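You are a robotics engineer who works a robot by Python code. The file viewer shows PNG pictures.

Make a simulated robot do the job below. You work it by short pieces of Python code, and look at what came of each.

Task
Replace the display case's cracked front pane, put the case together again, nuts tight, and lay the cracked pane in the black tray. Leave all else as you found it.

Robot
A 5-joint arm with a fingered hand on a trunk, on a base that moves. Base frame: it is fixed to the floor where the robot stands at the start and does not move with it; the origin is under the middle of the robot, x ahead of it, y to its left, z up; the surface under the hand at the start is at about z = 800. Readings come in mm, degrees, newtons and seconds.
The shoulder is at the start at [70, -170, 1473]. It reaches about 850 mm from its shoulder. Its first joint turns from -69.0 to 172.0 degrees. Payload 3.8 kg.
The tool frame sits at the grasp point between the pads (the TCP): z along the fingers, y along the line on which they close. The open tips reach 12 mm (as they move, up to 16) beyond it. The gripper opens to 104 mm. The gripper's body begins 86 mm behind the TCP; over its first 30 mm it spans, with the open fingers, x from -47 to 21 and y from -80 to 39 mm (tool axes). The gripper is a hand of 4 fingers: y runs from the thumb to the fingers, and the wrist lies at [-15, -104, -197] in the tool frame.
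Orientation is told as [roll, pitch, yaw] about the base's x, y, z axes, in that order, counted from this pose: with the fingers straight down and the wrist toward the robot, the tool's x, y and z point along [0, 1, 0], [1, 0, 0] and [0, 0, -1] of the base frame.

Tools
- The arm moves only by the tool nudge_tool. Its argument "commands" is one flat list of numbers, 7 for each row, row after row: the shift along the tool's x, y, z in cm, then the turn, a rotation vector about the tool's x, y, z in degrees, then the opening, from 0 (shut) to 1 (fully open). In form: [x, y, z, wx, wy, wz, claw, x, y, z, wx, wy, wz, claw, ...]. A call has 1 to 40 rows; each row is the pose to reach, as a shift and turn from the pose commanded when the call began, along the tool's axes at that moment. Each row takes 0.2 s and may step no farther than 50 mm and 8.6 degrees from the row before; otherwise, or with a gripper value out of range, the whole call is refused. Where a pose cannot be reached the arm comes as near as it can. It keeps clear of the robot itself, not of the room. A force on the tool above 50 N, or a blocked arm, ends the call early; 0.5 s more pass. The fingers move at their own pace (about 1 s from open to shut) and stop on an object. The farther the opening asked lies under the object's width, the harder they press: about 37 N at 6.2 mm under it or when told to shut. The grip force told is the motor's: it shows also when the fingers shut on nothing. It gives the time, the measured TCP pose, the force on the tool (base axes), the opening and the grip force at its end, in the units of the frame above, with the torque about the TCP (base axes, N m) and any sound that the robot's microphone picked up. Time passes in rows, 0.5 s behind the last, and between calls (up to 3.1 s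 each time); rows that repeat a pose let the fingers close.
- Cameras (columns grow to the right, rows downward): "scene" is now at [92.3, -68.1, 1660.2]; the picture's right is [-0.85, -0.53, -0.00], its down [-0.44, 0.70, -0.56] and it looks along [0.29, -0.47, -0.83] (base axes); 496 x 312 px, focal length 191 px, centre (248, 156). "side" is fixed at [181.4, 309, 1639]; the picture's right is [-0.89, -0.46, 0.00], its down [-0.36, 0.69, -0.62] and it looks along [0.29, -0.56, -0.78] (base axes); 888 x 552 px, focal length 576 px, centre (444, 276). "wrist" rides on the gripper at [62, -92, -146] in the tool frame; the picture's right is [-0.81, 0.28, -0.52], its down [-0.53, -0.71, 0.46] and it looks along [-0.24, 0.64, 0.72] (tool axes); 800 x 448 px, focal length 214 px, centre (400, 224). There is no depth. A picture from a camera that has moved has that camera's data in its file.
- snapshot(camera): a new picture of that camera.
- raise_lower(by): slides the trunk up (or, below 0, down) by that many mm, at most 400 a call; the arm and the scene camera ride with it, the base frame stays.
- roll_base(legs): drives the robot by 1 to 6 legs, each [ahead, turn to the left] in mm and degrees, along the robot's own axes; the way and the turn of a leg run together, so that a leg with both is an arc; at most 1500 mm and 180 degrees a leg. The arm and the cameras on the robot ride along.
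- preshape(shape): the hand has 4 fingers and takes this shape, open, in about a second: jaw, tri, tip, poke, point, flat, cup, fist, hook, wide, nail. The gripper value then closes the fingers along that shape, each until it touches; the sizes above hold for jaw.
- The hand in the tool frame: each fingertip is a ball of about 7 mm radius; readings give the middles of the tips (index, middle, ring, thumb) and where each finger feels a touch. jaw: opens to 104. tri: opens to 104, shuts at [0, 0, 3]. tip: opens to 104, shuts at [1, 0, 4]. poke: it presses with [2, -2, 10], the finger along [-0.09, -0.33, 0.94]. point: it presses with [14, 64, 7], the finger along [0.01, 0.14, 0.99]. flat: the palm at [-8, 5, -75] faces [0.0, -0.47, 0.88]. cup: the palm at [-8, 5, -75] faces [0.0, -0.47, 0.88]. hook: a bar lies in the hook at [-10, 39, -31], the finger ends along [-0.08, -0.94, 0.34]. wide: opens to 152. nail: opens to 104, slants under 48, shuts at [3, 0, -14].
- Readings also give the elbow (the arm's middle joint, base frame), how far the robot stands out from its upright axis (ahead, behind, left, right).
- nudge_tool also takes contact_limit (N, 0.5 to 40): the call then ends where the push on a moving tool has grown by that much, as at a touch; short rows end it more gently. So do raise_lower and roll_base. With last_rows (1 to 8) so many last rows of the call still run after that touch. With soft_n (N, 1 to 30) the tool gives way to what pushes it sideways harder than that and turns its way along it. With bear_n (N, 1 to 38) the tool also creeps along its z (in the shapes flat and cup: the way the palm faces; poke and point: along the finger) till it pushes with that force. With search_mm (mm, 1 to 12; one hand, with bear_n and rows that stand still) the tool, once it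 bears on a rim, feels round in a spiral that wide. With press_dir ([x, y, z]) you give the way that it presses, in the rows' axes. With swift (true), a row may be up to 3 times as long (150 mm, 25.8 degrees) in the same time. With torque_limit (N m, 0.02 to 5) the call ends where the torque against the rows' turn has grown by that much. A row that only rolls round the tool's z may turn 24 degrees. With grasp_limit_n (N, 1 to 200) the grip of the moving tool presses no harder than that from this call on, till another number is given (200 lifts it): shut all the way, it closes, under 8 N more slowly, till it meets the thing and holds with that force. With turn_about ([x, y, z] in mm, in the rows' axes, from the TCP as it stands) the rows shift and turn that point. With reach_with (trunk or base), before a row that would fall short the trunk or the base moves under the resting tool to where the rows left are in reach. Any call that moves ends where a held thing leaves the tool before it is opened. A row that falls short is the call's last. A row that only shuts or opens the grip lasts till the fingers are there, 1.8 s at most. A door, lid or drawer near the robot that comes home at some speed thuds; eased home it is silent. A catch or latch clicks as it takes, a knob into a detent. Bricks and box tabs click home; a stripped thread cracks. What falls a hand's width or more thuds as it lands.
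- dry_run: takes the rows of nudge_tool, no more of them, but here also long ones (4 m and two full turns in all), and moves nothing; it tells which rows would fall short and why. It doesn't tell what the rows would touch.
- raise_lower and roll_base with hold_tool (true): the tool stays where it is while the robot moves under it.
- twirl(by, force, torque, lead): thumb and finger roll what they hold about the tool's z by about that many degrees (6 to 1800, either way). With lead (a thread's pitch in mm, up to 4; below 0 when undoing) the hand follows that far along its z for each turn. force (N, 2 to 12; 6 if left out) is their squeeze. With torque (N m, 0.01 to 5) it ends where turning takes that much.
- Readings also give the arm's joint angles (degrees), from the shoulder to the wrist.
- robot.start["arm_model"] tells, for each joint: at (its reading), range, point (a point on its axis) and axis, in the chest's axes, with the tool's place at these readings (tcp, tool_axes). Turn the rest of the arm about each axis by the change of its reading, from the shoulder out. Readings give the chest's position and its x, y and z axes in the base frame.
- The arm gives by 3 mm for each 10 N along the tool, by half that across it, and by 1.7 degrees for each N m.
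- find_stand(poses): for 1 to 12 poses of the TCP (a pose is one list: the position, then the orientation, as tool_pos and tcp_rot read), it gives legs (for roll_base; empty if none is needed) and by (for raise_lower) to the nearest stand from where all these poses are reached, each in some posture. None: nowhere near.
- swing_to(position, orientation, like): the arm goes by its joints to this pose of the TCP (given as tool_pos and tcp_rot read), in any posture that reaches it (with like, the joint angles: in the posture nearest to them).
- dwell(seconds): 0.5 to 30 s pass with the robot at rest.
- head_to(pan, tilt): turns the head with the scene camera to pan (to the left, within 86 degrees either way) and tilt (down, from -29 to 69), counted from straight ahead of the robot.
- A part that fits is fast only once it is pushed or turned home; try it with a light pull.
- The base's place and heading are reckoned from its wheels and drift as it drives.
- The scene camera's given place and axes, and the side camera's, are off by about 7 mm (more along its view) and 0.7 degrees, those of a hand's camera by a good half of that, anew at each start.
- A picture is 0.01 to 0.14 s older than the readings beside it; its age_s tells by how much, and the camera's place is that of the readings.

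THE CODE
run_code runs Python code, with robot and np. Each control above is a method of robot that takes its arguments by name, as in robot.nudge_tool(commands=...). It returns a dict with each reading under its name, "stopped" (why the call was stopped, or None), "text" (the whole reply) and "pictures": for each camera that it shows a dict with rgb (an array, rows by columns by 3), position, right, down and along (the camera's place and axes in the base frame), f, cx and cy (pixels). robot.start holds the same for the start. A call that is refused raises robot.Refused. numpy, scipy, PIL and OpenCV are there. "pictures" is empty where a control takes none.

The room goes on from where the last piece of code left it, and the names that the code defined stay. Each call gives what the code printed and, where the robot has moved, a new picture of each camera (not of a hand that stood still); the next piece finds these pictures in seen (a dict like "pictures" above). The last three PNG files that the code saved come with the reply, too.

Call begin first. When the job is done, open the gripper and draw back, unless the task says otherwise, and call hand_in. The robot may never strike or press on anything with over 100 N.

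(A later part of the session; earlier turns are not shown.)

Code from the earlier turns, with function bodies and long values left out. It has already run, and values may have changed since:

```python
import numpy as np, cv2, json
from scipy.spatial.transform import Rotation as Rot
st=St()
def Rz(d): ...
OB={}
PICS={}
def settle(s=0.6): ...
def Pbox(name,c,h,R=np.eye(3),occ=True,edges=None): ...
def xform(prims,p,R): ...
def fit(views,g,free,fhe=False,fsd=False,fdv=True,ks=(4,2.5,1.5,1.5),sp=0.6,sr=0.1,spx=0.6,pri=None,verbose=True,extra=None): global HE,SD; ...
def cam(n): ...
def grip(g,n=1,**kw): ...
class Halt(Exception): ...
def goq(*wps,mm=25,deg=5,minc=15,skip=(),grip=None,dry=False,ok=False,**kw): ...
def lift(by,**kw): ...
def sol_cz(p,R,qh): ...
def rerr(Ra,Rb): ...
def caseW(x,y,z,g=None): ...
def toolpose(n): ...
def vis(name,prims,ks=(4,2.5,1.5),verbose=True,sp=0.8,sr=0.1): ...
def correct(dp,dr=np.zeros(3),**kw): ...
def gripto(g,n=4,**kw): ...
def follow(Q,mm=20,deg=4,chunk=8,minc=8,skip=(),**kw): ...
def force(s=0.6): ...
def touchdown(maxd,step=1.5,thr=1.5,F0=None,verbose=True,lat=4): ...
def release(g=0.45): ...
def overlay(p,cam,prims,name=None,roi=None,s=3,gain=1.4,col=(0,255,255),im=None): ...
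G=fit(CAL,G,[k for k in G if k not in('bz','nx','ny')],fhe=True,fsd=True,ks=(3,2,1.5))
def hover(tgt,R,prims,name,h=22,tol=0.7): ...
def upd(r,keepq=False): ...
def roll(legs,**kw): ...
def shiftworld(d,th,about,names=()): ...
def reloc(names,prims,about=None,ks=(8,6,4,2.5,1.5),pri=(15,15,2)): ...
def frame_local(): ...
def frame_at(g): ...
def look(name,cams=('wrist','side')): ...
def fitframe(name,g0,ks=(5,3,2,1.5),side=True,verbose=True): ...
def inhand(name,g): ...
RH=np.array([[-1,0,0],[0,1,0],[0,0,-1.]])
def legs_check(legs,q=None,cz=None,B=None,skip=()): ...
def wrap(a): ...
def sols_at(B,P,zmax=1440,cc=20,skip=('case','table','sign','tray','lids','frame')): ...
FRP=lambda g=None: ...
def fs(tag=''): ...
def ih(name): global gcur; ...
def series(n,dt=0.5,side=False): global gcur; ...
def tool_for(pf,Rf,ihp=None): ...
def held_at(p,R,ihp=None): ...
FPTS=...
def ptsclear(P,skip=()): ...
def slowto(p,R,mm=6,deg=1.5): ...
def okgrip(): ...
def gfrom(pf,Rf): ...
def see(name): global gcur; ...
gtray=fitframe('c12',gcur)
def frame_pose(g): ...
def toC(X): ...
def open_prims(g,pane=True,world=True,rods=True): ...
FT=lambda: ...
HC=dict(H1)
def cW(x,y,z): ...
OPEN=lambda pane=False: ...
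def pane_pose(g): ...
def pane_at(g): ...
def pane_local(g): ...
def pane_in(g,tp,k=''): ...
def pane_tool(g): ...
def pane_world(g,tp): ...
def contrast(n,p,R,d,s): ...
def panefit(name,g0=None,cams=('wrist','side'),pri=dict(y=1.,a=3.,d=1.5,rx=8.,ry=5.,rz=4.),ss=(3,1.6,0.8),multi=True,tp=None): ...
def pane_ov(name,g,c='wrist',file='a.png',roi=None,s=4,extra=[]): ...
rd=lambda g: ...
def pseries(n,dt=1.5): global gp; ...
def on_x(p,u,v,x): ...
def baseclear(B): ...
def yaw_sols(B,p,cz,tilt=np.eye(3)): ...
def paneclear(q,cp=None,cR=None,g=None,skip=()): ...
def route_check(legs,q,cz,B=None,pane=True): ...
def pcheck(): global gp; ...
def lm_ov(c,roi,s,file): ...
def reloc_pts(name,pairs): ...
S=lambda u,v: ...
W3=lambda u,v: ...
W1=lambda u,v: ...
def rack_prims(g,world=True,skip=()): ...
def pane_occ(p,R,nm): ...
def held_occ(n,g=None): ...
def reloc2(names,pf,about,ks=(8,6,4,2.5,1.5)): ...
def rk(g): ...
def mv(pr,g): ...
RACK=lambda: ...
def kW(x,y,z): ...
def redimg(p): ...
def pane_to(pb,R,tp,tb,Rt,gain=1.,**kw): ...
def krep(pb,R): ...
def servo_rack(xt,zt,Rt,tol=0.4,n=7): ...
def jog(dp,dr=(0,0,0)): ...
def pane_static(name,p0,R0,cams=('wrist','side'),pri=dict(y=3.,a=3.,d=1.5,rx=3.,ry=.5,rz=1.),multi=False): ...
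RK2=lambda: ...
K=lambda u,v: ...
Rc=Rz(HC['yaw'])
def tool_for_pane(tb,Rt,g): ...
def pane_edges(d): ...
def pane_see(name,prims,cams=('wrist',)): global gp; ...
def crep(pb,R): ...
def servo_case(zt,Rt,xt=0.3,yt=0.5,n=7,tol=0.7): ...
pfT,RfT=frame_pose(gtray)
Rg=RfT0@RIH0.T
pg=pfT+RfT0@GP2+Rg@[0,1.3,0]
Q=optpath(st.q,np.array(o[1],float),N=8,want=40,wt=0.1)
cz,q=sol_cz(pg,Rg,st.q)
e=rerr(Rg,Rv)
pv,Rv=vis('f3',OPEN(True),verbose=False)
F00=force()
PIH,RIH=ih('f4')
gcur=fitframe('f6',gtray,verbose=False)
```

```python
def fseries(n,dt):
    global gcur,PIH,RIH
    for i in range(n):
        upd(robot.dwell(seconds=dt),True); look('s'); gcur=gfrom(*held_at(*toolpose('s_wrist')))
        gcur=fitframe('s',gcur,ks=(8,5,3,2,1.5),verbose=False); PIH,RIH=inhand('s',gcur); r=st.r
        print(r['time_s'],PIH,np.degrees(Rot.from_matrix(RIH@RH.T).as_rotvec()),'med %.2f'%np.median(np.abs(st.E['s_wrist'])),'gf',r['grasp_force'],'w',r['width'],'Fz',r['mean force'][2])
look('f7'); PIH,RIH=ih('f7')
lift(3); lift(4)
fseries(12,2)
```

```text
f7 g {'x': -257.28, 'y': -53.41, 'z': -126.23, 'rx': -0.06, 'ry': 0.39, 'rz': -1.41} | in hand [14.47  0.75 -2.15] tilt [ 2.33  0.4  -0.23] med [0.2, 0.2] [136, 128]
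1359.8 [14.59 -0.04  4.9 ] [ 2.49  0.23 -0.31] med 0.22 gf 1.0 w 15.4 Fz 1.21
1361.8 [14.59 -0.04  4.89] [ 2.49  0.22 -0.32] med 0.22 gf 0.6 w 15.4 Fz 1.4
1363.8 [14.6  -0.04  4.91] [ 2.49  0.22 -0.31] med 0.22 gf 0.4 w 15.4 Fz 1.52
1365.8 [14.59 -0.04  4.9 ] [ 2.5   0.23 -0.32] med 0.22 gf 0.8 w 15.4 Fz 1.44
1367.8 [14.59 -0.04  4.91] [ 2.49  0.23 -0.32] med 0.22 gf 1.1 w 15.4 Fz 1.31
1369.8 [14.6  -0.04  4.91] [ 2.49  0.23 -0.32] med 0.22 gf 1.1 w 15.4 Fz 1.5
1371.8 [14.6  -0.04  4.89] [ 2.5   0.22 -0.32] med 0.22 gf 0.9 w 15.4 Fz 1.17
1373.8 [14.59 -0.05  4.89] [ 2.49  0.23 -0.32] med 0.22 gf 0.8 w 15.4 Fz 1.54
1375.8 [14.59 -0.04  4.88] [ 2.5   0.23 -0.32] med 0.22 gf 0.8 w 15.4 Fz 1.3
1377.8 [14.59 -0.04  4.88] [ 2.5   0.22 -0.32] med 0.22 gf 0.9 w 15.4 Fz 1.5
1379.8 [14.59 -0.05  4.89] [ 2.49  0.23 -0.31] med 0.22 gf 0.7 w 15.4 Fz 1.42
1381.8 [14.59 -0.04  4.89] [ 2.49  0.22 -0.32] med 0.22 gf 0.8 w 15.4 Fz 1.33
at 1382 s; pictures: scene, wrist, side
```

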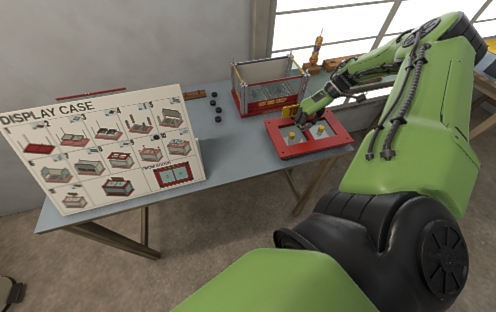

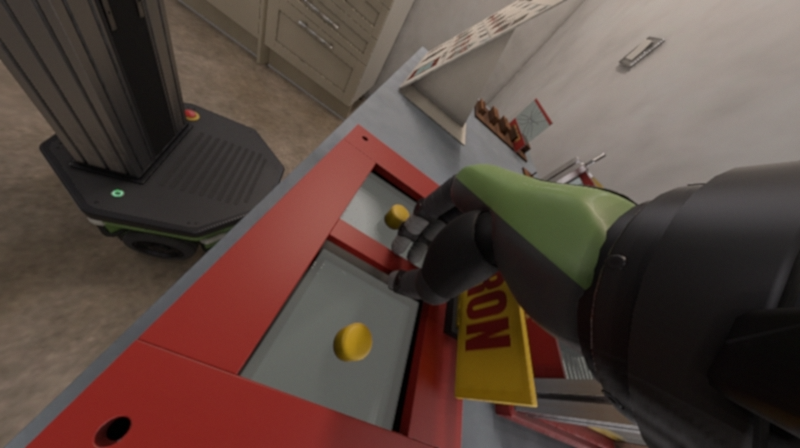

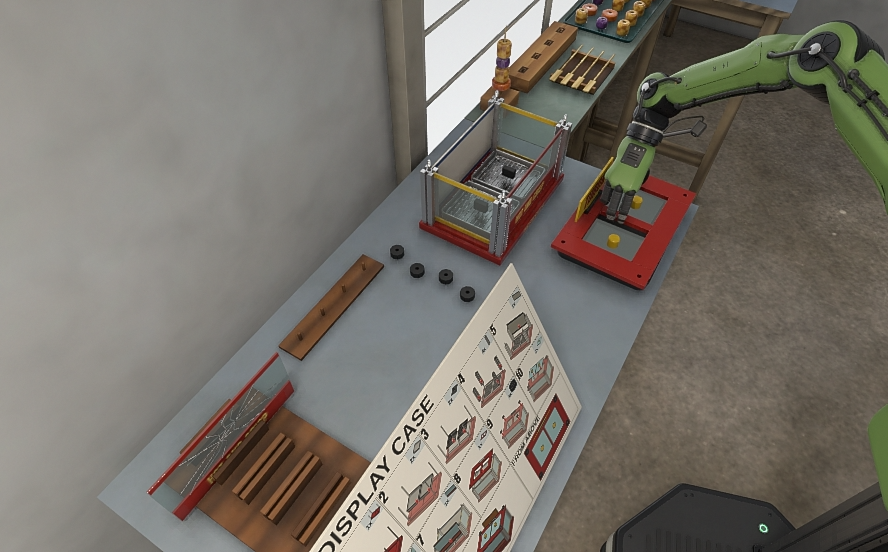

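```python
release(0.34); lift(-6.5); settle(); look('f7'); gcur=fitframe('f7',gtray,verbose=False); PIH,RIH=ih('f7')
jog(st.R@[0,PIH[1]+0.6,0]); settle()
gripto(0.22,2,grasp_limit_n=14)
grip(0.145,3); upd(robot.dwell(seconds=1),True); fs()
look('f7'); PIH,RIH=ih('f7')
lift(2); upd(robot.dwell(seconds=1),True); fs()
if st.r['mean force'][2]<-2:
    lift(4); fseries(10,2)
```

```text
f7 g {'x': -256.62, 'y': -53.91, 'z': -126.68, 'rx': -0.01, 'ry': 0.42, 'rz': -1.13} | in hand [14.26  0.48 -1.49] tilt [ 2.48  0.29 -0.36] med [0.21, 0.23] [140, 127]
 t 1390.3 z 834.4 F [0.46, 0.55, 1.85] M [0.02, -0.02, -0.01] w 17.2 gf 13.4 tips [[8.1, 15.5, 3.5], [-9.3, 14.8, 2.9], [-24.7, -3.9, -66.0], [0.4, -12.8, 2.1]] ['touch: [[9.6, 9.9, 2.6], [-9.1, 10.7, 3.4], -, [1.6, -7.2, 2.0]]']
f7 g {'x': -256.68, 'y': -51.07, 'z': -126.47, 'rx': -0.04, 'ry': 0.33, 'rz': -1.15} | in hand [15.    1.04 -1.19] tilt [ 2.41  0.25 -0.38] med [0.2, 0.21] [138, 126]
 t 1391.8 z 834.7 F [0.19, 0.49, -0.97] M [0.01, 0.02, 0.05] w 18.1 gf 13.7 tips [[7.6, 15.1, 3.2], [-9.3, 14.8, 2.9], [-24.7, -3.9, -66.0], [0.4, -12.8, 2.1]] ['touch: [[8.1, 9.8, 3.3], [-9.1, 10.7, 2.8], -, [1.1, -9.1, 1.9]]']
at 1392 s; pictures: scene, wrist, side
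```

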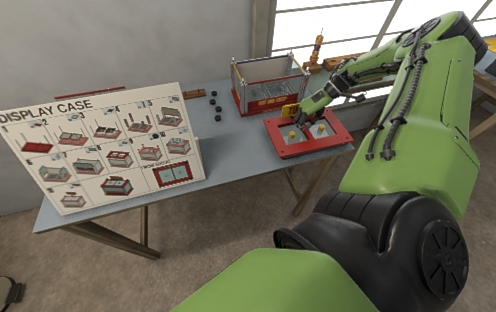

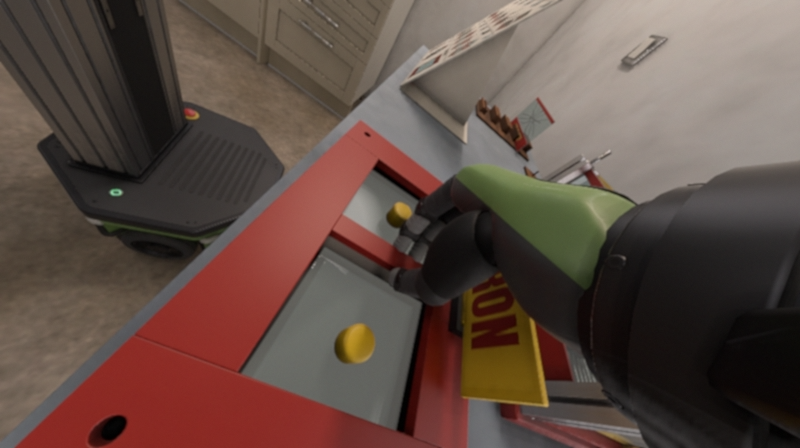

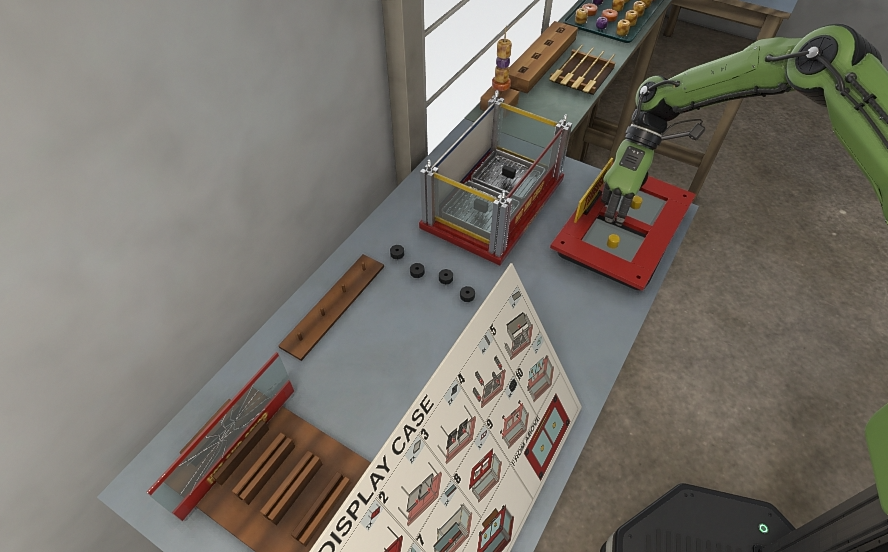

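```python
lift(2); upd(robot.dwell(seconds=1),True); fs()
lift(3); upd(robot.dwell(seconds=1),True); fs()
fseries(10,2)
```

```text
t 1393.5 z 838.5 F [-0.13, 0.11, -2.54] M [0.03, 0.02, 0.03] w 18.1 gf 14.5 tips [[8.8, 15.1, 3.3], [-9.3, 14.8, 2.9], [-24.7, -3.9, -66.0], [0.4, -12.8, 2.1]] ['touch: [[8.8, 9.4, 3.9], [-8.5, 9.7, 3.1], -, [0.9, -7.9, 2.4]]']
 t 1395.3 z 840.2 F [0.12, 0.07, -2.75] M [-0.02, -0.02, 0.02] w 18.1 gf 13.9 tips [[8.8, 15.1, 3.3], [-9.3, 14.8, 2.9], [-24.7, -3.9, -66.0], [0.4, -12.8, 2.1]] ['touch: [[8.7, 11.0, 2.5], [-9.1, 9.6, 2.8], -, [1.6, -7.9, 2.1]]']
1397.3 [15.07  1.02 -0.76] [2.09 0.4  0.09] med 0.19 gf 14.0 w 18.1 Fz -2.65
1399.3 [15.08  0.87 -1.02] [ 2.32  0.72 -0.56] med 0.21 gf 13.7 w 17.6 Fz -2.65
1401.3 [15.08  0.87 -1.03] [ 2.32  0.73 -0.57] med 0.21 gf 14.1 w 17.6 Fz -2.59
1403.3 [15.08  0.87 -0.98] [ 2.31  0.75 -0.57] med 0.21 gf 14.1 w 17.6 Fz -2.68
1405.3 [15.19  0.96 -0.9 ] [ 2.29  0.76 -0.01] med 0.22 gf 14.2 w 17.6 Fz -2.64
1407.3 [15.19  0.96 -0.91] [ 2.29  0.75 -0.01] med 0.22 gf 14.2 w 17.6 Fz -2.61
1409.3 [15.18  0.96 -0.9 ] [ 2.29  0.75 -0.  ] med 0.21 gf 13.8 w 17.6 Fz -2.36
1411.3 [15.49  1.04 -0.52] [ 1.73 -0.32  1.04] med 0.15 gf 13.9 w 17.6 Fz -2.62
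1413.3 [15.49  1.05 -0.52] [ 1.73 -0.33  1.05] med 0.15 gf 13.9 w 17.6 Fz -2.48
1415.3 [15.31  0.88 -0.36] [ 1.61 -1.06 -0.66] med 0.13 gf 14.1 w 18.0 Fz -2.42
at 1415 s; pictures: scene, wrist, side
```

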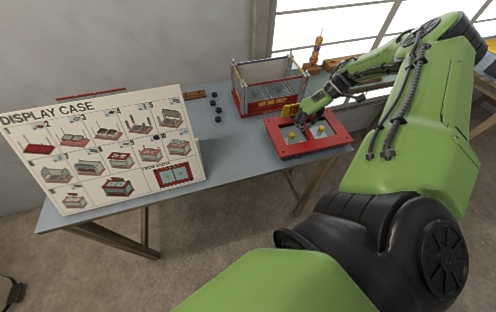

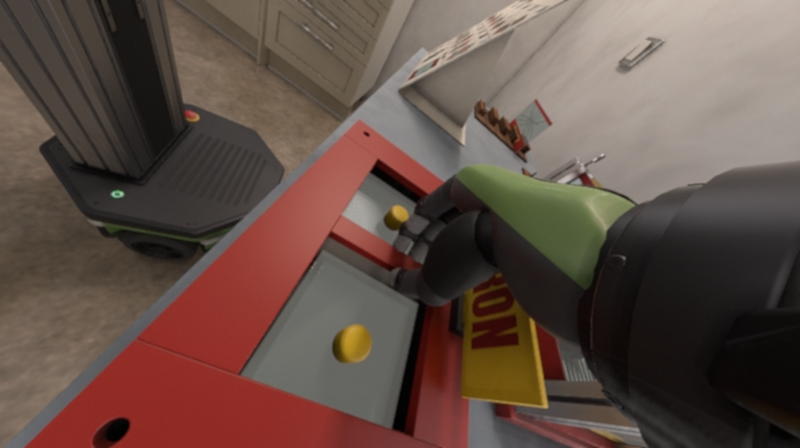

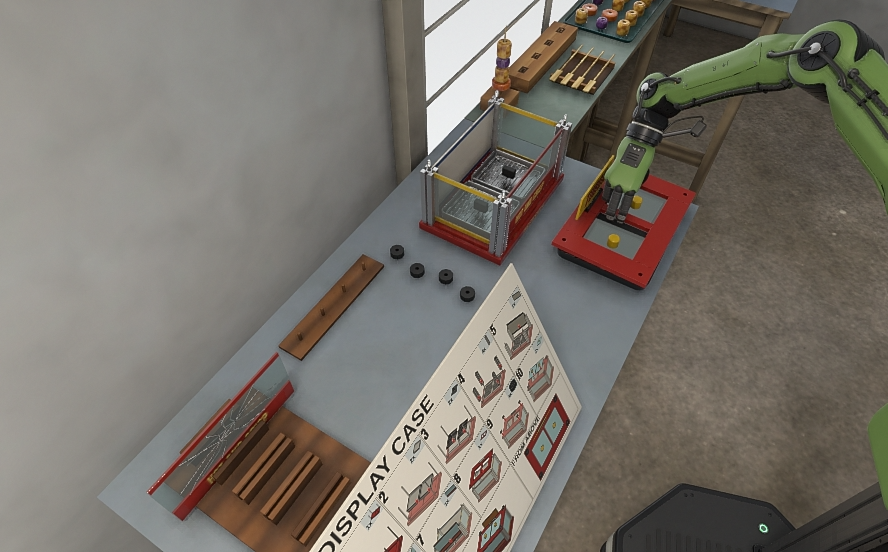

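```python
d_,F_=touchdown(10,1.5,2.3,np.array([0,0.1,-2.6])); fs()
release(0.34); look('f7'); gcur=fitframe('f7',gtray,verbose=False); PIH,RIH=ih('f7')
jog(st.R@[PIH[0]-14.5,PIH[1]-0.3,0]); lift(-(PIH[2]+2.6)); settle()
look('f7'); PIH,RIH=ih('f7')
gripto(0.22,2,grasp_limit_n=12)
grip(0.13,3); upd(robot.dwell(seconds=1),True); fs()
look('f7'); PIH,RIH=ih('f7')
lift(3); lift(4); upd(robot.dwell(seconds=1),True); fs()
if st.r['mean force'][2]<-2: fseries(10,2)
```

```text
touchdown [(1.5, np.float64(839.2), [0.1, 0.1, -0.2]), (3.0, np.float64(837.5), [0.5, -0.3, 0.2]), (4.5, np.float64(836.7), [-0.2, 0.2, -0.1]), (6.0, np.float64(835.5), [-0.1, -0.1, 0.2]), (7.5, np.float64(834.8), [-0.7, -0.2, 4.2])]
 t 1421.6 z 834.8 F [-0.68, -0.15, 1.56] M [-0.03, -0.03, 0.01] w 17.7 gf 13.4 tips [[8.8, 15.1, 3.3], [-8.0, 15.6, 3.3], [-24.7, -3.9, -66.0], [1.6, -12.5, 2.2]] ['touch: [[8.7, 9.1, 2.8], [-7.9, 9.6, 3.3], -, [1.8, -8.5, 2.5]]']
f7 g {'x': -257.57, 'y': -51.13, 'z': -126.56, 'rx': 0.08, 'ry': 0.13, 'rz': -3.47} | in hand [16.4   1.8  -0.58] tilt [ 2.3  -0.21  2.01] med [0.15, 0.23] [111, 127]
f7 g {'x': -257.58, 'y': -51.62, 'z': -127.13, 'rx': 0.06, 'ry': 0.14, 'rz': -3.47} | in hand [13.73  0.61 -3.6 ] tilt [ 2.78 -0.06  1.99] med [0.14, 0.23] [106, 127]
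 t 1431.3 z 830.5 F [0.5, 0.12, -0.27] M [-0.04, -0.01, -0.06] w 17.4 gf 12.2 tips [[8.7, 14.7, 4.3], [-8.9, 14.1, 2.9], [-25.1, -4.9, -66.5], [-0.6, -13.5, 1.6]] ['touch: [[9.3, 10.1, 4.5], [-8.4, 9.3, 2.1], -, [0.2, -8.4, 1.6]]']
f7 g {'x': -257.64, 'y': -51.42, 'z': -127.14, 'rx': 0.06, 'ry': 0.1, 'rz': -3.39} | in hand [13.97  0.78 -3.76] tilt [ 2.77 -0.08  1.88] med [0.15, 0.22] [106, 128]
 t 1433.9 z 839.1 F [0.21, 0.19, -2.48] M [0.01, -0.02, 0.02] w 16.4 gf 12.2 tips [[8.7, 14.7, 4.3], [-8.6, 14.8, 3.9], [-25.1, -4.9, -66.5], [-0.6, -13.5, 1.6]] ['touch: [[8.8, 9.9, 3.1], [-9.3, 9.0, 3.7], -, [-0.3, -7.7, 3.5]]']
1435.9 [13.27  0.66 -4.26] [3.99 2.91 0.75] med 0.18 gf 11.6 w 16.4 Fz -2.54
1437.9 [13.22  0.56 -3.35] [1.48 0.6  1.41] med 0.30 gf 11.9 w 15.7 Fz -2.69
1439.9 [13.21  0.67 -3.45] [1.58 0.57 1.41] med 0.33 gf 11.9 w 15.7 Fz -2.55
1441.9 [17.11 -0.68 -3.85] [ 3.13  3.21 -1.74] med 0.34 gf 11.5 w 15.1 Fz -2.51
1443.9 [13.28  0.16 -3.19] [2.85 3.62 0.13] med 0.19 gf 3.4 w 13.2 Fz -2.71
1445.9 [13.67 -0.6   3.18] [ 3.09  0.36 -1.06] med 0.20 gf 8.6 w 13.6 Fz -1.46
1447.9 [13.61 -0.66  3.57] [ 3.09  0.32 -1.03] med 0.20 gf 3.3 w 12.8 Fz 0.04
1449.9 [13.45 -0.59  3.9 ] [ 3.11  0.39 -1.03] med 0.22 gf 4.4 w 13.8 Fz 0.73
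1451.9 [13.64 -0.58  4.08] [ 3.09  0.34 -1.06] med 0.23 gf 4.3 w 13.5 Fz 1.28
1453.9 [13.65 -0.48  4.13] [ 3.03  0.37 -1.04] med 0.20 gf 10.0 w 14.1 Fz 1.93
at 1454 s; pictures: scene, wrist, side
```

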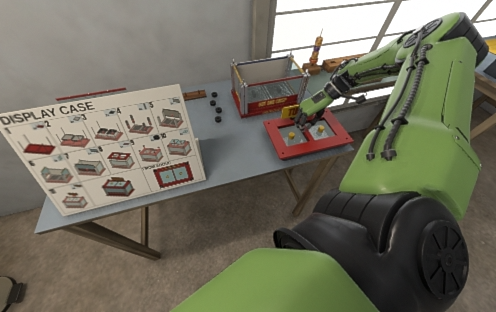

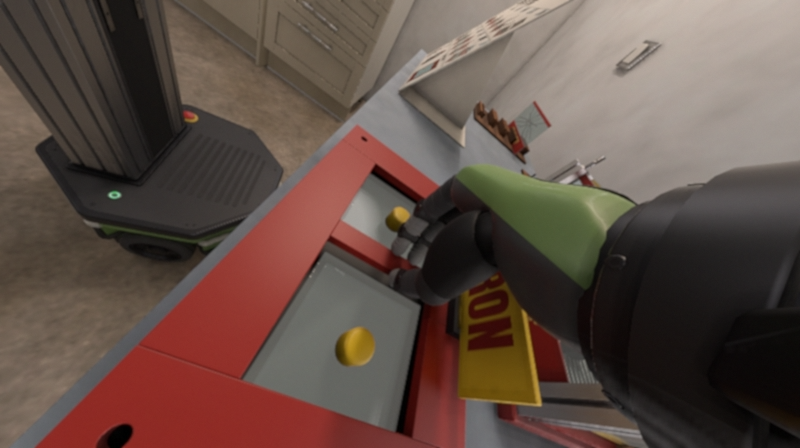

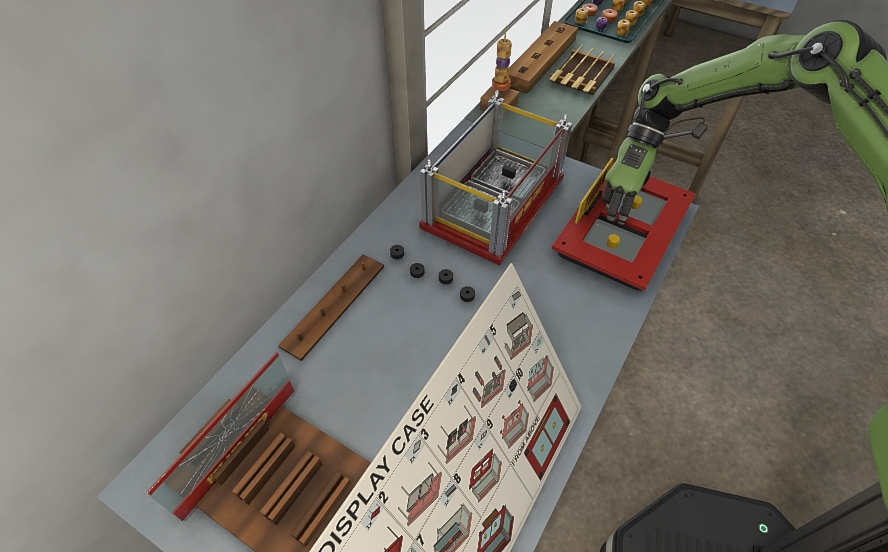

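```python
release(0.34); look('f7'); gcur=fitframe('f7',gcur,verbose=False); PIH,RIH=ih('f7')
pf_,Rf_=frame_pose(gcur); RfT0=Rz(np.degrees(np.arctan2(Rf_[1,0],Rf_[0,0])))
Rg=RfT0@Rot.from_rotvec(np.radians([2.8,0,0])).as_matrix().__matmul__(RH).T; pg=pf_+RfT0@[14.3,0,-2.0]+Rg@[0,0.8,0]
pv,Rv=toolpose('f7_wrist'); correct(pg-pv,rerr(Rg,Rv)); settle()
look('f7'); PIH,RIH=ih('f7')
if abs(PIH[2]+2.0)>0.6: lift(-(PIH[2]+2.0)); settle(); look('f7'); PIH,RIH=ih('f7')
gripto(0.27,2,grasp_limit_n=11); grip(0,1,grasp_limit_n=11); upd(robot.dwell(seconds=2),True); fs()
look('f7'); PIH,RIH=ih('f7')
lift(3); lift(4); upd(robot.dwell(seconds=1),True); fs()
if st.r['mean force'][2]<-2: fseries(12,2.5)
```

```text
f7 g {'x': -257.75, 'y': -52.21, 'z': -126.52, 'rx': -0.04, 'ry': 0.47, 'rz': -0.56} | in hand [13.71 -0.54  4.08] tilt [ 3.1   0.39 -1.02] med [0.22, 0.18] [139, 128]
f7 g {'x': -257.73, 'y': -52.74, 'z': -126.91, 'rx': -0.11, 'ry': 0.35, 'rz': -0.51} | in hand [14.13 -0.2  -2.76] tilt [ 2.62  0.21 -0.03] med [0.21, 0.19] [138, 128]
f7 g {'x': -257.75, 'y': -52.5, 'z': -126.72, 'rx': -0.06, 'ry': 0.38, 'rz': -0.49} | in hand [14.32  0.03 -1.95] tilt [ 2.66  0.2  -0.03] med [0.18, 0.19] [140, 128]
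 t 1465.0 z 833.1 F [-0.41, 0.46, -0.19] M [0.0, -0.01, 0.05] w 12.1 gf 11.5 tips [[9.0, 13.2, 4.4], [-8.7, 13.4, 4.3], [-24.9, -4.9, -64.6], [-0.3, -14.4, 2.8]] ['touch: [[8.0, 8.5, 4.1], [-8.9, 8.2, 3.6], -, [-0.4, -10.3, 2.9]]']
f7 g {'x': -257.77, 'y': -53.03, 'z': -126.38, 'rx': -0.12, 'ry': 0.31, 'rz': -0.47} | in hand [14.25  0.12 -1.89] tilt [ 2.76  0.12 -0.09] med [0.3, 0.19] [116, 128]
 t 1467.5 z 841.0 F [-0.05, 0.09, -2.53] M [0.0, 0.03, -0.02] w 12.1 gf 11.0 tips [[9.0, 13.2, 4.4], [-8.7, 13.4, 4.3], [-24.9, -4.9, -64.6], [-0.3, -14.4, 2.8]] ['touch: [[8.7, 8.3, 3.9], [-9.0, 8.3, 3.8], -, [0.1, -9.7, 3.0]]']
1470.0 [14.15 -0.25 -1.79] [ 2.58  0.63 -0.52] med 0.29 gf 10.9 w 12.1 Fz -2.6
1472.5 [14.6  -0.67 -1.38] [ 1.25 -0.77  0.15] med 0.13 gf 11.1 w 11.5 Fz -2.64
1475.0 [14.6  -0.66 -1.37] [ 1.25 -0.78  0.15] med 0.13 gf 11.4 w 11.5 Fz -2.48
1477.5 [14.24 -0.42 -1.7 ] [ 2.24 -0.12 -1.45] med 0.23 gf 11.7 w 11.9 Fz -2.64
1480.0 [14.66 -0.8  -2.59] [2.46 0.38 0.08] med 0.20 gf 11.1 w 12.9 Fz -2.58
1482.5 [14.66 -0.79 -2.58] [2.46 0.36 0.08] med 0.20 gf 11.3 w 12.9 Fz -2.6
1485.0 [14.61 -0.26 -1.38] [ 2.77 -0.89  0.67] med 0.08 gf 11.2 w 10.7 Fz -2.7
1487.5 [14.62 -0.6  -1.13] [ 3.53 -1.77 -0.22] med 0.10 gf 10.7 w 10.2 Fz -2.64
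1490.0 [14.05 -1.01 -2.76] [ 2.99  0.3  -0.13] med 0.18 gf 11.1 w 13.3 Fz -2.68
1492.5 [14.03 -1.04 -2.61] [ 3.01  0.63 -0.1 ] med 0.18 gf 11.0 w 13.3 Fz -2.37
1495.0 [14.42 -0.56 -1.17] [ 2.85 -1.19 -0.77] med 0.12 gf 11.2 w 11.4 Fz -2.58
1497.5 [14.42 -0.54 -1.18] [ 2.85 -1.21 -0.78] med 0.11 gf 11.2 w 11.4 Fz -2.54
at 1498 s; pictures: scene, wrist, side
```

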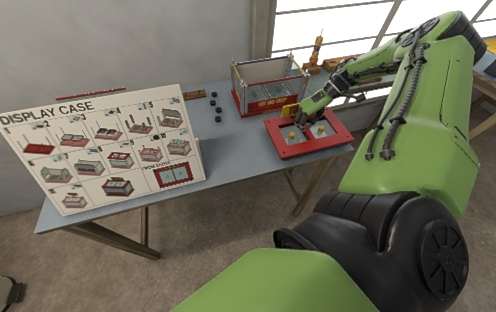

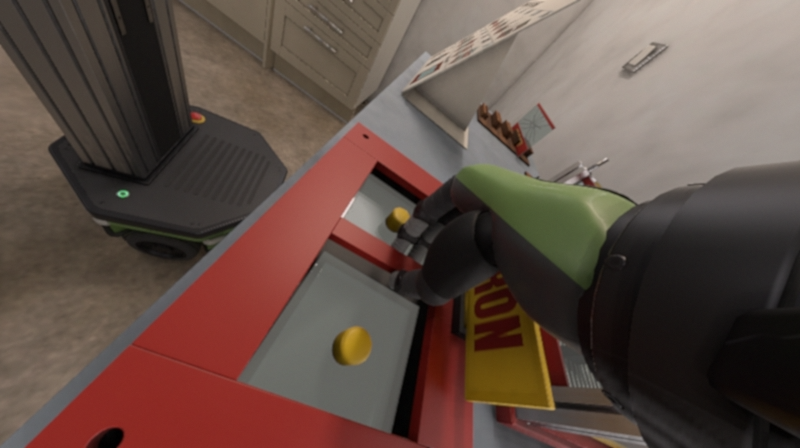

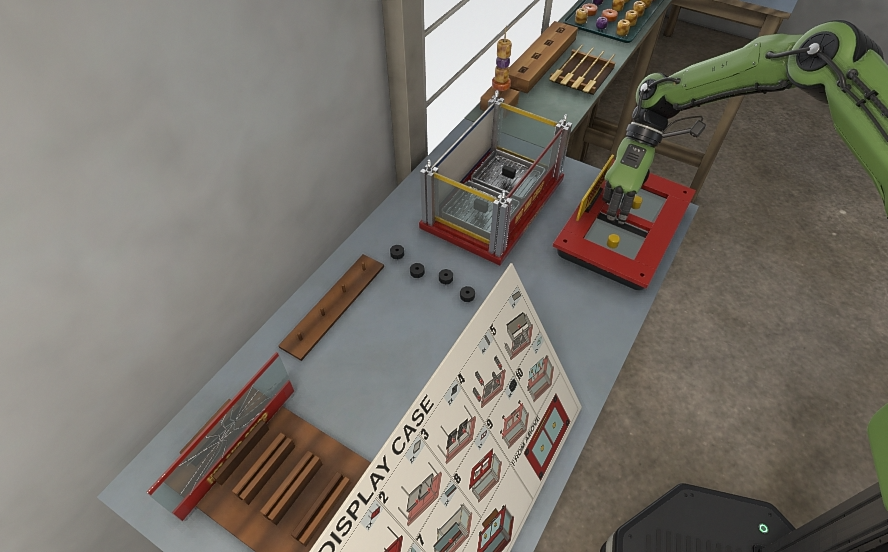

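```python
OB.pop('frame',None); OB.pop('sign',None)
pfn,Rfn=frame_pose(gcur)
lift(1004-pfn[2],contact_limit=8); fs(); okgrip()
fseries(1,0.5); pfn,Rfn=frame_pose(gcur); print(pfn,(pfn+FPTS@Rfn.T)[:,2].min())
hd=np.array([np.cos(np.radians(st.B[2])),np.sin(np.radians(st.B[2]))]); d=(caseW(0,0,0)-pfn)[:2]@hd; print('drive',d,'lateral',(caseW(0,0,0)-pfn)[:2]@[-hd[1],hd[0]])
c_=legs_check([[d,0]])
if (pfn+FPTS@Rfn.T)[:,2].min()<984 or c_[0]<8: raise Halt('low')
roll([[d,0]],contact_limit=12); fs(); okgrip()
look('g0'); 
gcur=gfrom(*held_at(*toolpose('g0_wrist')))
gs_=fit({'g0_side':frame_at},gcur,['x','y','rz'],ks=(6,4,2.5,1.5),pri=dict(x=8,y=8,rz=2))
overlay(PICS['g0_side'],cam('g0_side'),frame_at(gs_),'a.png',(400,60,600,280),4.5);
```

```text
t 1508.1 z 1001.3 F [-0.3, -0.1, -2.4] M [-0.01, 0.02, 0.0] w 11.6 gf 11.0 tips [[8.1, 12.7, 4.0], [-9.4, 13.2, 4.1], [-24.8, -4.3, -65.9], [-0.8, -13.9, 2.5]] ['touch: [[7.9, 7.4, 4.4], [-8.9, 8.3, 3.8], -, [-1.3, -10.4, 3.2]]']
1508.6 [14.33 -0.27 -1.39] [ 2.79 -1.58 -1.  ] med 0.24 gf 10.9 w 11.6 Fz -2.25
[ 228.41 -549.73 1003.67] 991.5238806500812
drive 262.345782380889 lateral -12.952652343972385
legs [[262.3, 0.0]] end [-18.2, -93.8, 14.5] arm 13 case hand2 base 155 chest 109
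base [-9.83, -92.42, 13.57] odo [-11.5, -89.7, 12.2] clear 150
 t 1515.4 z 1002.5 F [0.15, 0.08, -2.47] M [0.0, 0.01, 0.01] w 11.6 gf 11.3 tips [[8.1, 12.7, 4.0], [-9.4, 13.2, 4.1], [-24.8, -4.3, -65.9], [-0.8, -13.9, 2.5]] ['touch: [[7.9, 8.9, 3.8], [-9.3, 7.6, 3.7], -, [-1.0, -9.6, 3.3]]']
x=-2.61(0.20) y=4.95(0.20) rz=-0.50(0.09)
   g0_side 117 / 132 med 0.21
at 1515 s; pictures: scene, wrist, side, a.png
```

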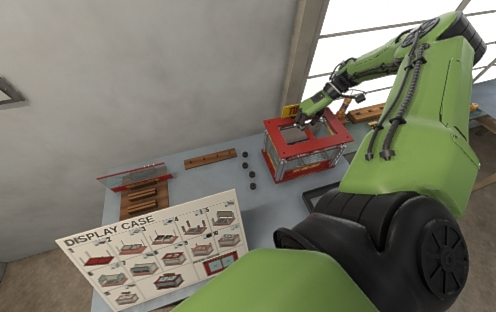

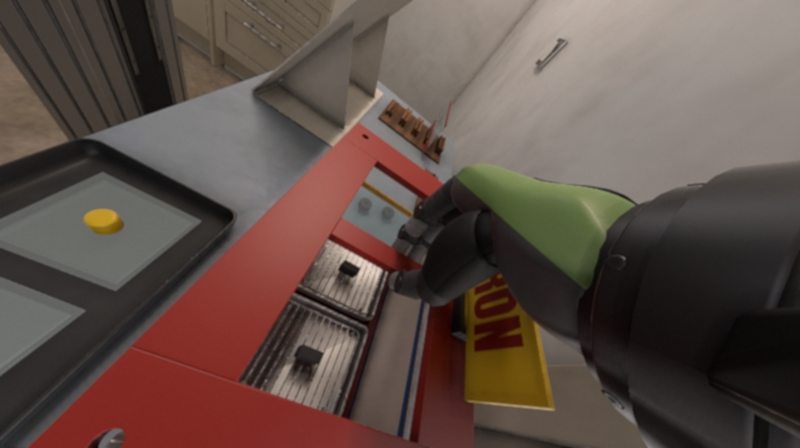

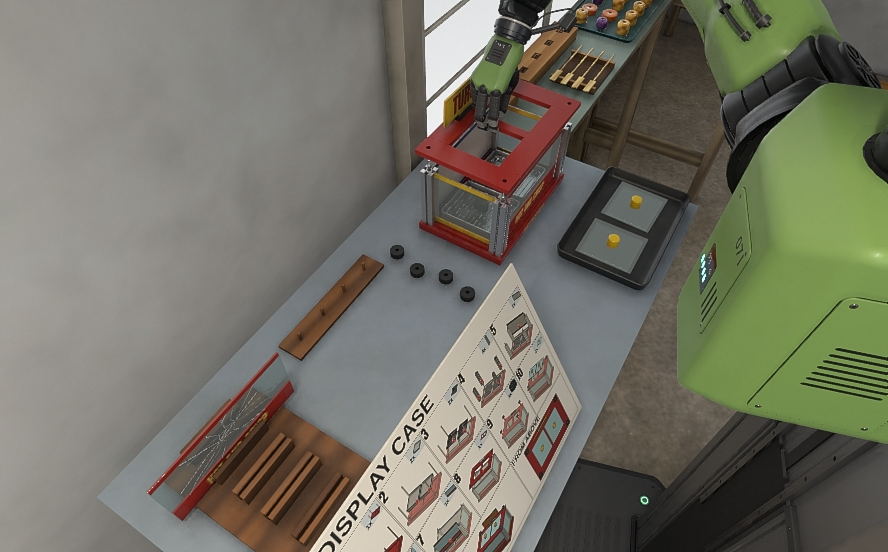

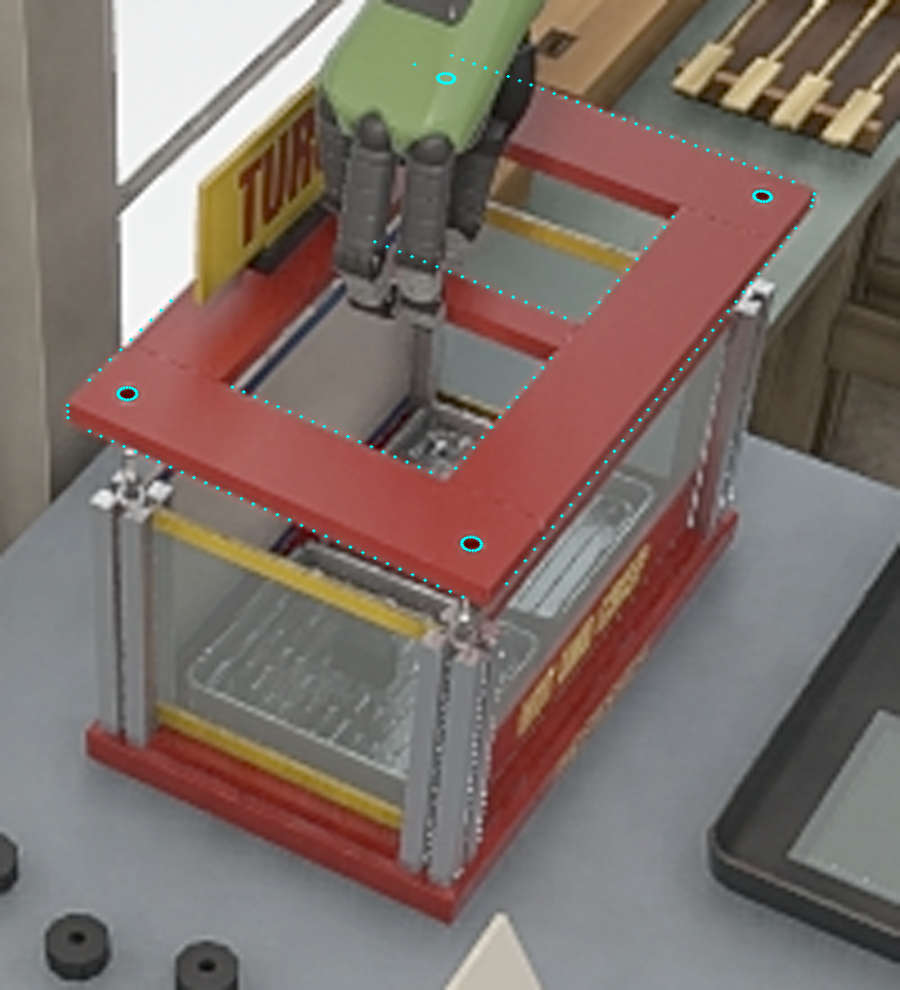

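```python
SL=dict(yl=125.,yla=0.,ylz=949.,ylh=8.,xb=73.,xba=0.,zb0=939.,zb1=947.)
def strip_prims(g):
    o=[Pbox('yel',[0,g['yl'],g['ylz']-g['ylh']/2],[58,1.7,g['ylh']/2],Rz(g['yla']),edges='sil'),
       Pbox('blue',[g['xb'],0,(g['zb0']+g['zb1'])/2],[.01,108,(g['zb1']-g['zb0'])/2],Rz(g['xba']),edges=('FT','FD'),occ=False)]
    return xform(o,np.array([HC['cx'],HC['cy'],0]),Rc)
def OPEN2(): return [a for a in open_prims(HC,False) if a['name']!='back']
vs=['p0','p1','p2','p3','p4','k5','f0']
SL1=fit({n+'_wrist':(lambda g:OPEN2()+strip_prims(g)+FT()) for n in vs}|{'k5_side':lambda g:OPEN2()+strip_prims(g)},SL,list(SL),ks=(3,2,1.5,1.5),pri=dict(yl=2,yla=1,ylz=1,ylh=1,xb=2,xba=1,zb0=2,zb1=2))
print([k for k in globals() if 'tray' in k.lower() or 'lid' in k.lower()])
overlay(PICS['p2_wrist'],cam('p2_wrist'),OPEN2()+strip_prims(SL1),'a.png',(230,130,530,420),4);
overlay(PICS['g0_wrist'],cam('g0_wrist'),OPEN2()+strip_prims(SL1)+RACK()+frame_at(gcur),'b.png',(0,80,560,448),2.3);
```

```text
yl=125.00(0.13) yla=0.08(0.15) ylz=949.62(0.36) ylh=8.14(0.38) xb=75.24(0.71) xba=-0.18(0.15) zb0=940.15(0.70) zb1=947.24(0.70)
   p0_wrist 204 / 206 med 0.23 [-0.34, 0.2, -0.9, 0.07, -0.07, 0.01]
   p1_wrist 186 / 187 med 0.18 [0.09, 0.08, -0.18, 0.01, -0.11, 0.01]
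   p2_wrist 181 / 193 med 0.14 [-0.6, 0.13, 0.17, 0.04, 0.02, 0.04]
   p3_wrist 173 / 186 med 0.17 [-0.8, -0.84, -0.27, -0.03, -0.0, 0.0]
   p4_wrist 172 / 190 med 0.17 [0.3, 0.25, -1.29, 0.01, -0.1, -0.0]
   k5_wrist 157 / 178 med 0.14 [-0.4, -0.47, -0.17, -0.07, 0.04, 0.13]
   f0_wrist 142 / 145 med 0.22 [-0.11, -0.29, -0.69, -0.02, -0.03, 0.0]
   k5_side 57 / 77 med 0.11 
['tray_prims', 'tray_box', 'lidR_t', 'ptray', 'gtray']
at 1515 s; pictures: a.png, b.png
```

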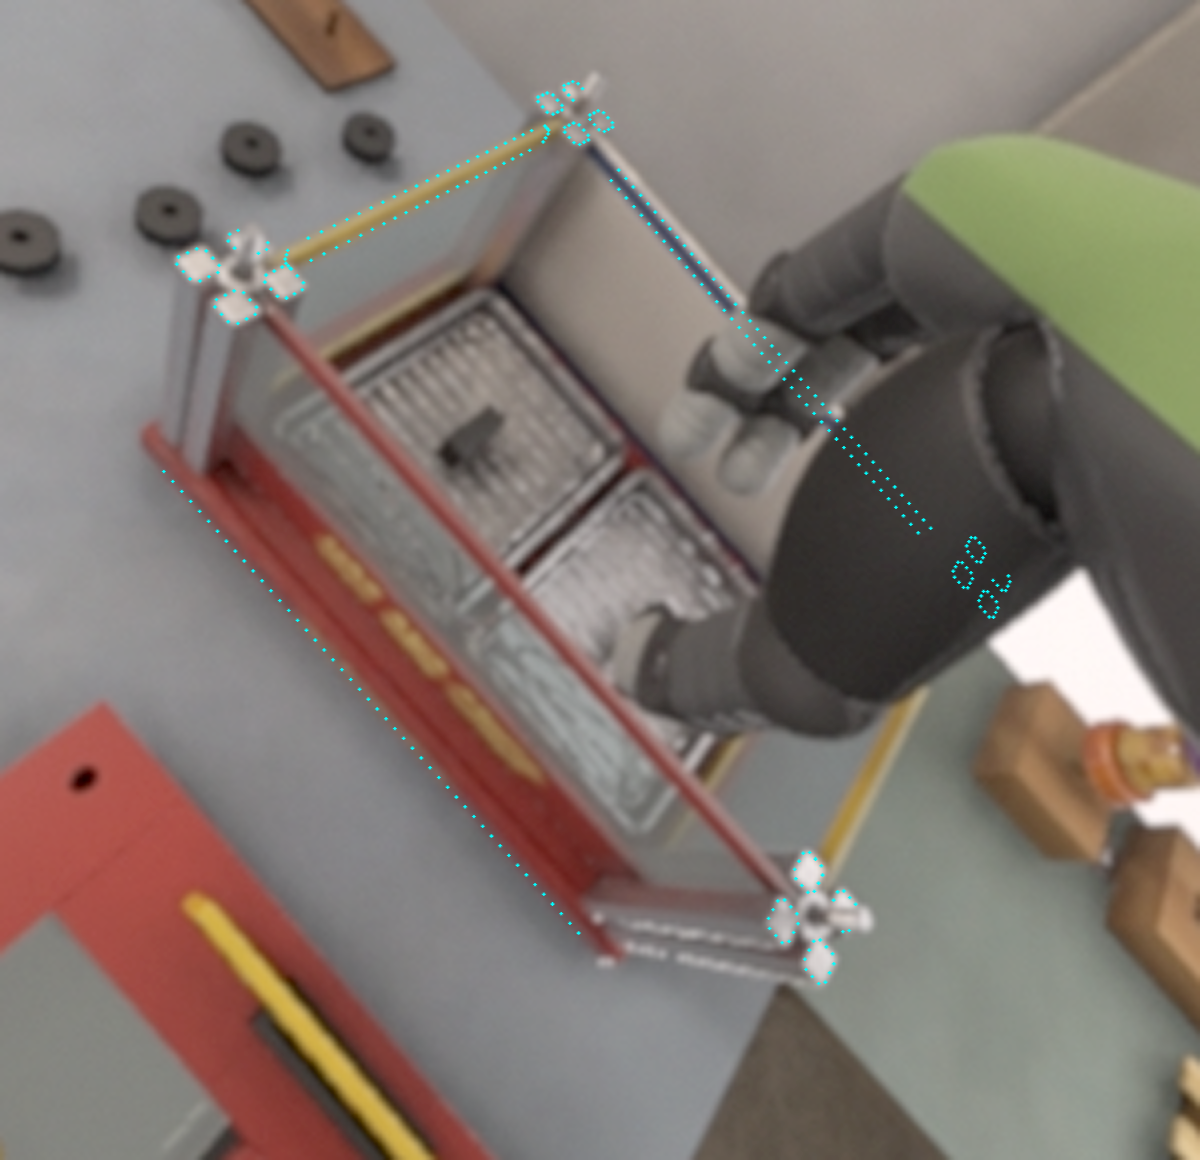

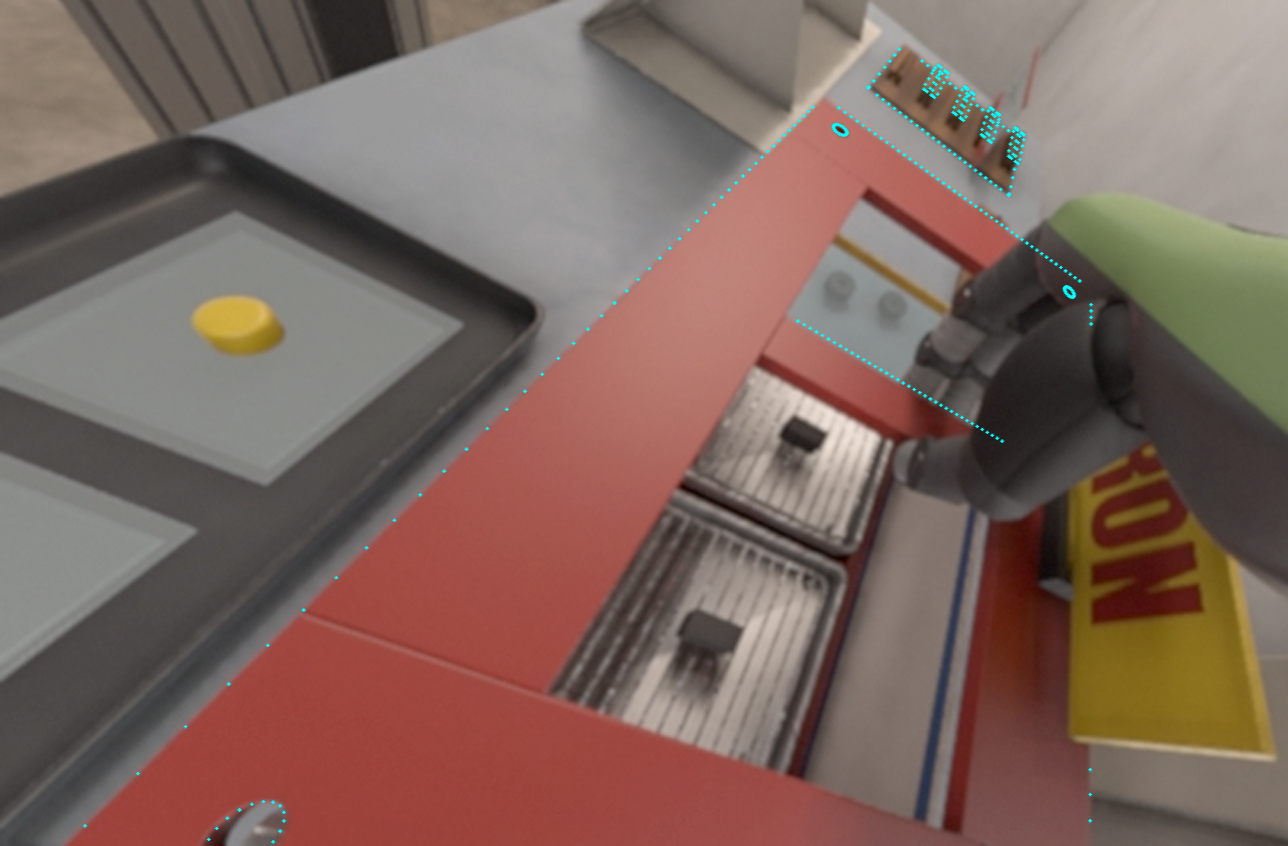

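```python
def frame_local2():
    o=[dict(a) for a in frame_local()]; o[0]['occ']=False; t=G['ft']/2-.4; z=-G['ft']/2; e=.5
    for s in(-1,1):
        o.append(Pbox('oe%d'%s,[0,s*(G['hy']+G['oy1'])/2,z],[G['hx']-e,(G['hy']-G['oy1'])/2-e,t],edges=()))
        o.append(Pbox('os%d'%s,[s*(G['hx']+G['ox'])/2,0,z],[(G['hx']-G['ox'])/2-e,G['hy']-e,t],edges=()))
    o.append(Pbox('om',[0,0,z],[G['ox']+2,G['oy0']-e,t],edges=())); return o
FL2=frame_local2()
def frame_at2(g): return xform(FL2,*frame_pose(g))
STAT=strip_prims(SL1)+[a for a in RACK() if a['name']=='rb']
abc=caseW(0,0,0)
def fit_over(name,g0,base=False,verbose=False,ks=(5,3,2,1.5)):
    g=dict(g0,bx=0.,by=0.,bth=0.); 
    mvb=lambda pr,g:xform(pr,abc-Rz(g['bth'])@abc+[g['bx'],g['by'],0],Rz(g['bth']))
    v={name+'_wrist':lambda g:mvb(frame_at2(g)+STAT,g),name+'_side':frame_at2}
    g=fit(v,g,['x','y','z','rx','ry','rz']+(['bx','by','bth'] if base else []),ks=ks,sp=.5,sr=.08,pri=dict(x=5,y=5,z=5,rx=3,ry=3,rz=2,bx=10,by=10,bth=2),verbose=verbose)
    if base: shiftworld(-np.array([g['bx'],g['by']]),-g['bth'],abc+[g['bx'],g['by'],0],[name+'_wrist']); print('base',st.B)
    return {k:g[k] for k in('x','y','z','rx','ry','rz')}
print(rd(gcur))
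gcur=fit_over('g0',dict(gcur,x=gs_['x'],y=gs_['y'],rz=gs_['rz']),base=True,verbose=True,ks=(8,6,4,3,2,1.5))
gcur=fit_over('g0',gcur,verbose=True)
overlay(PICS['g0_wrist'],cam('g0_wrist'),frame_at2(gcur)+STAT,'b.png',(0,80,560,448),2.3);
```

```text
{'x': -2.64, 'y': 6.38, 'z': 43.02, 'rx': -0.35, 'ry': -1.29, 'rz': -0.48}
x=-2.36(0.18) y=5.42(0.25) z=43.63(0.25) rx=-0.47(0.08) ry=-1.33(0.16) rz=-0.39(0.07) bx=-0.15(0.53) by=-1.72(0.57) bth=-0.08(0.10)
   g0_wrist 132 / 148 med 0.19 [0.0, 0.0, -0.66, -0.05, -0.11, 0.0]
   g0_side 119 / 133 med 0.22 
base [-10.27 -91.42  13.65]
x=-2.40(0.17) y=5.40(0.23) z=43.56(0.23) rx=-0.44(0.07) ry=-1.28(0.15) rz=-0.41(0.06)
   g0_wrist 132 / 148 med 0.17 [-0.03, -0.02, -0.6, -0.06, -0.11, -0.0]
   g0_side 118 / 133 med 0.22
at 1515 s; pictures: b.png
```

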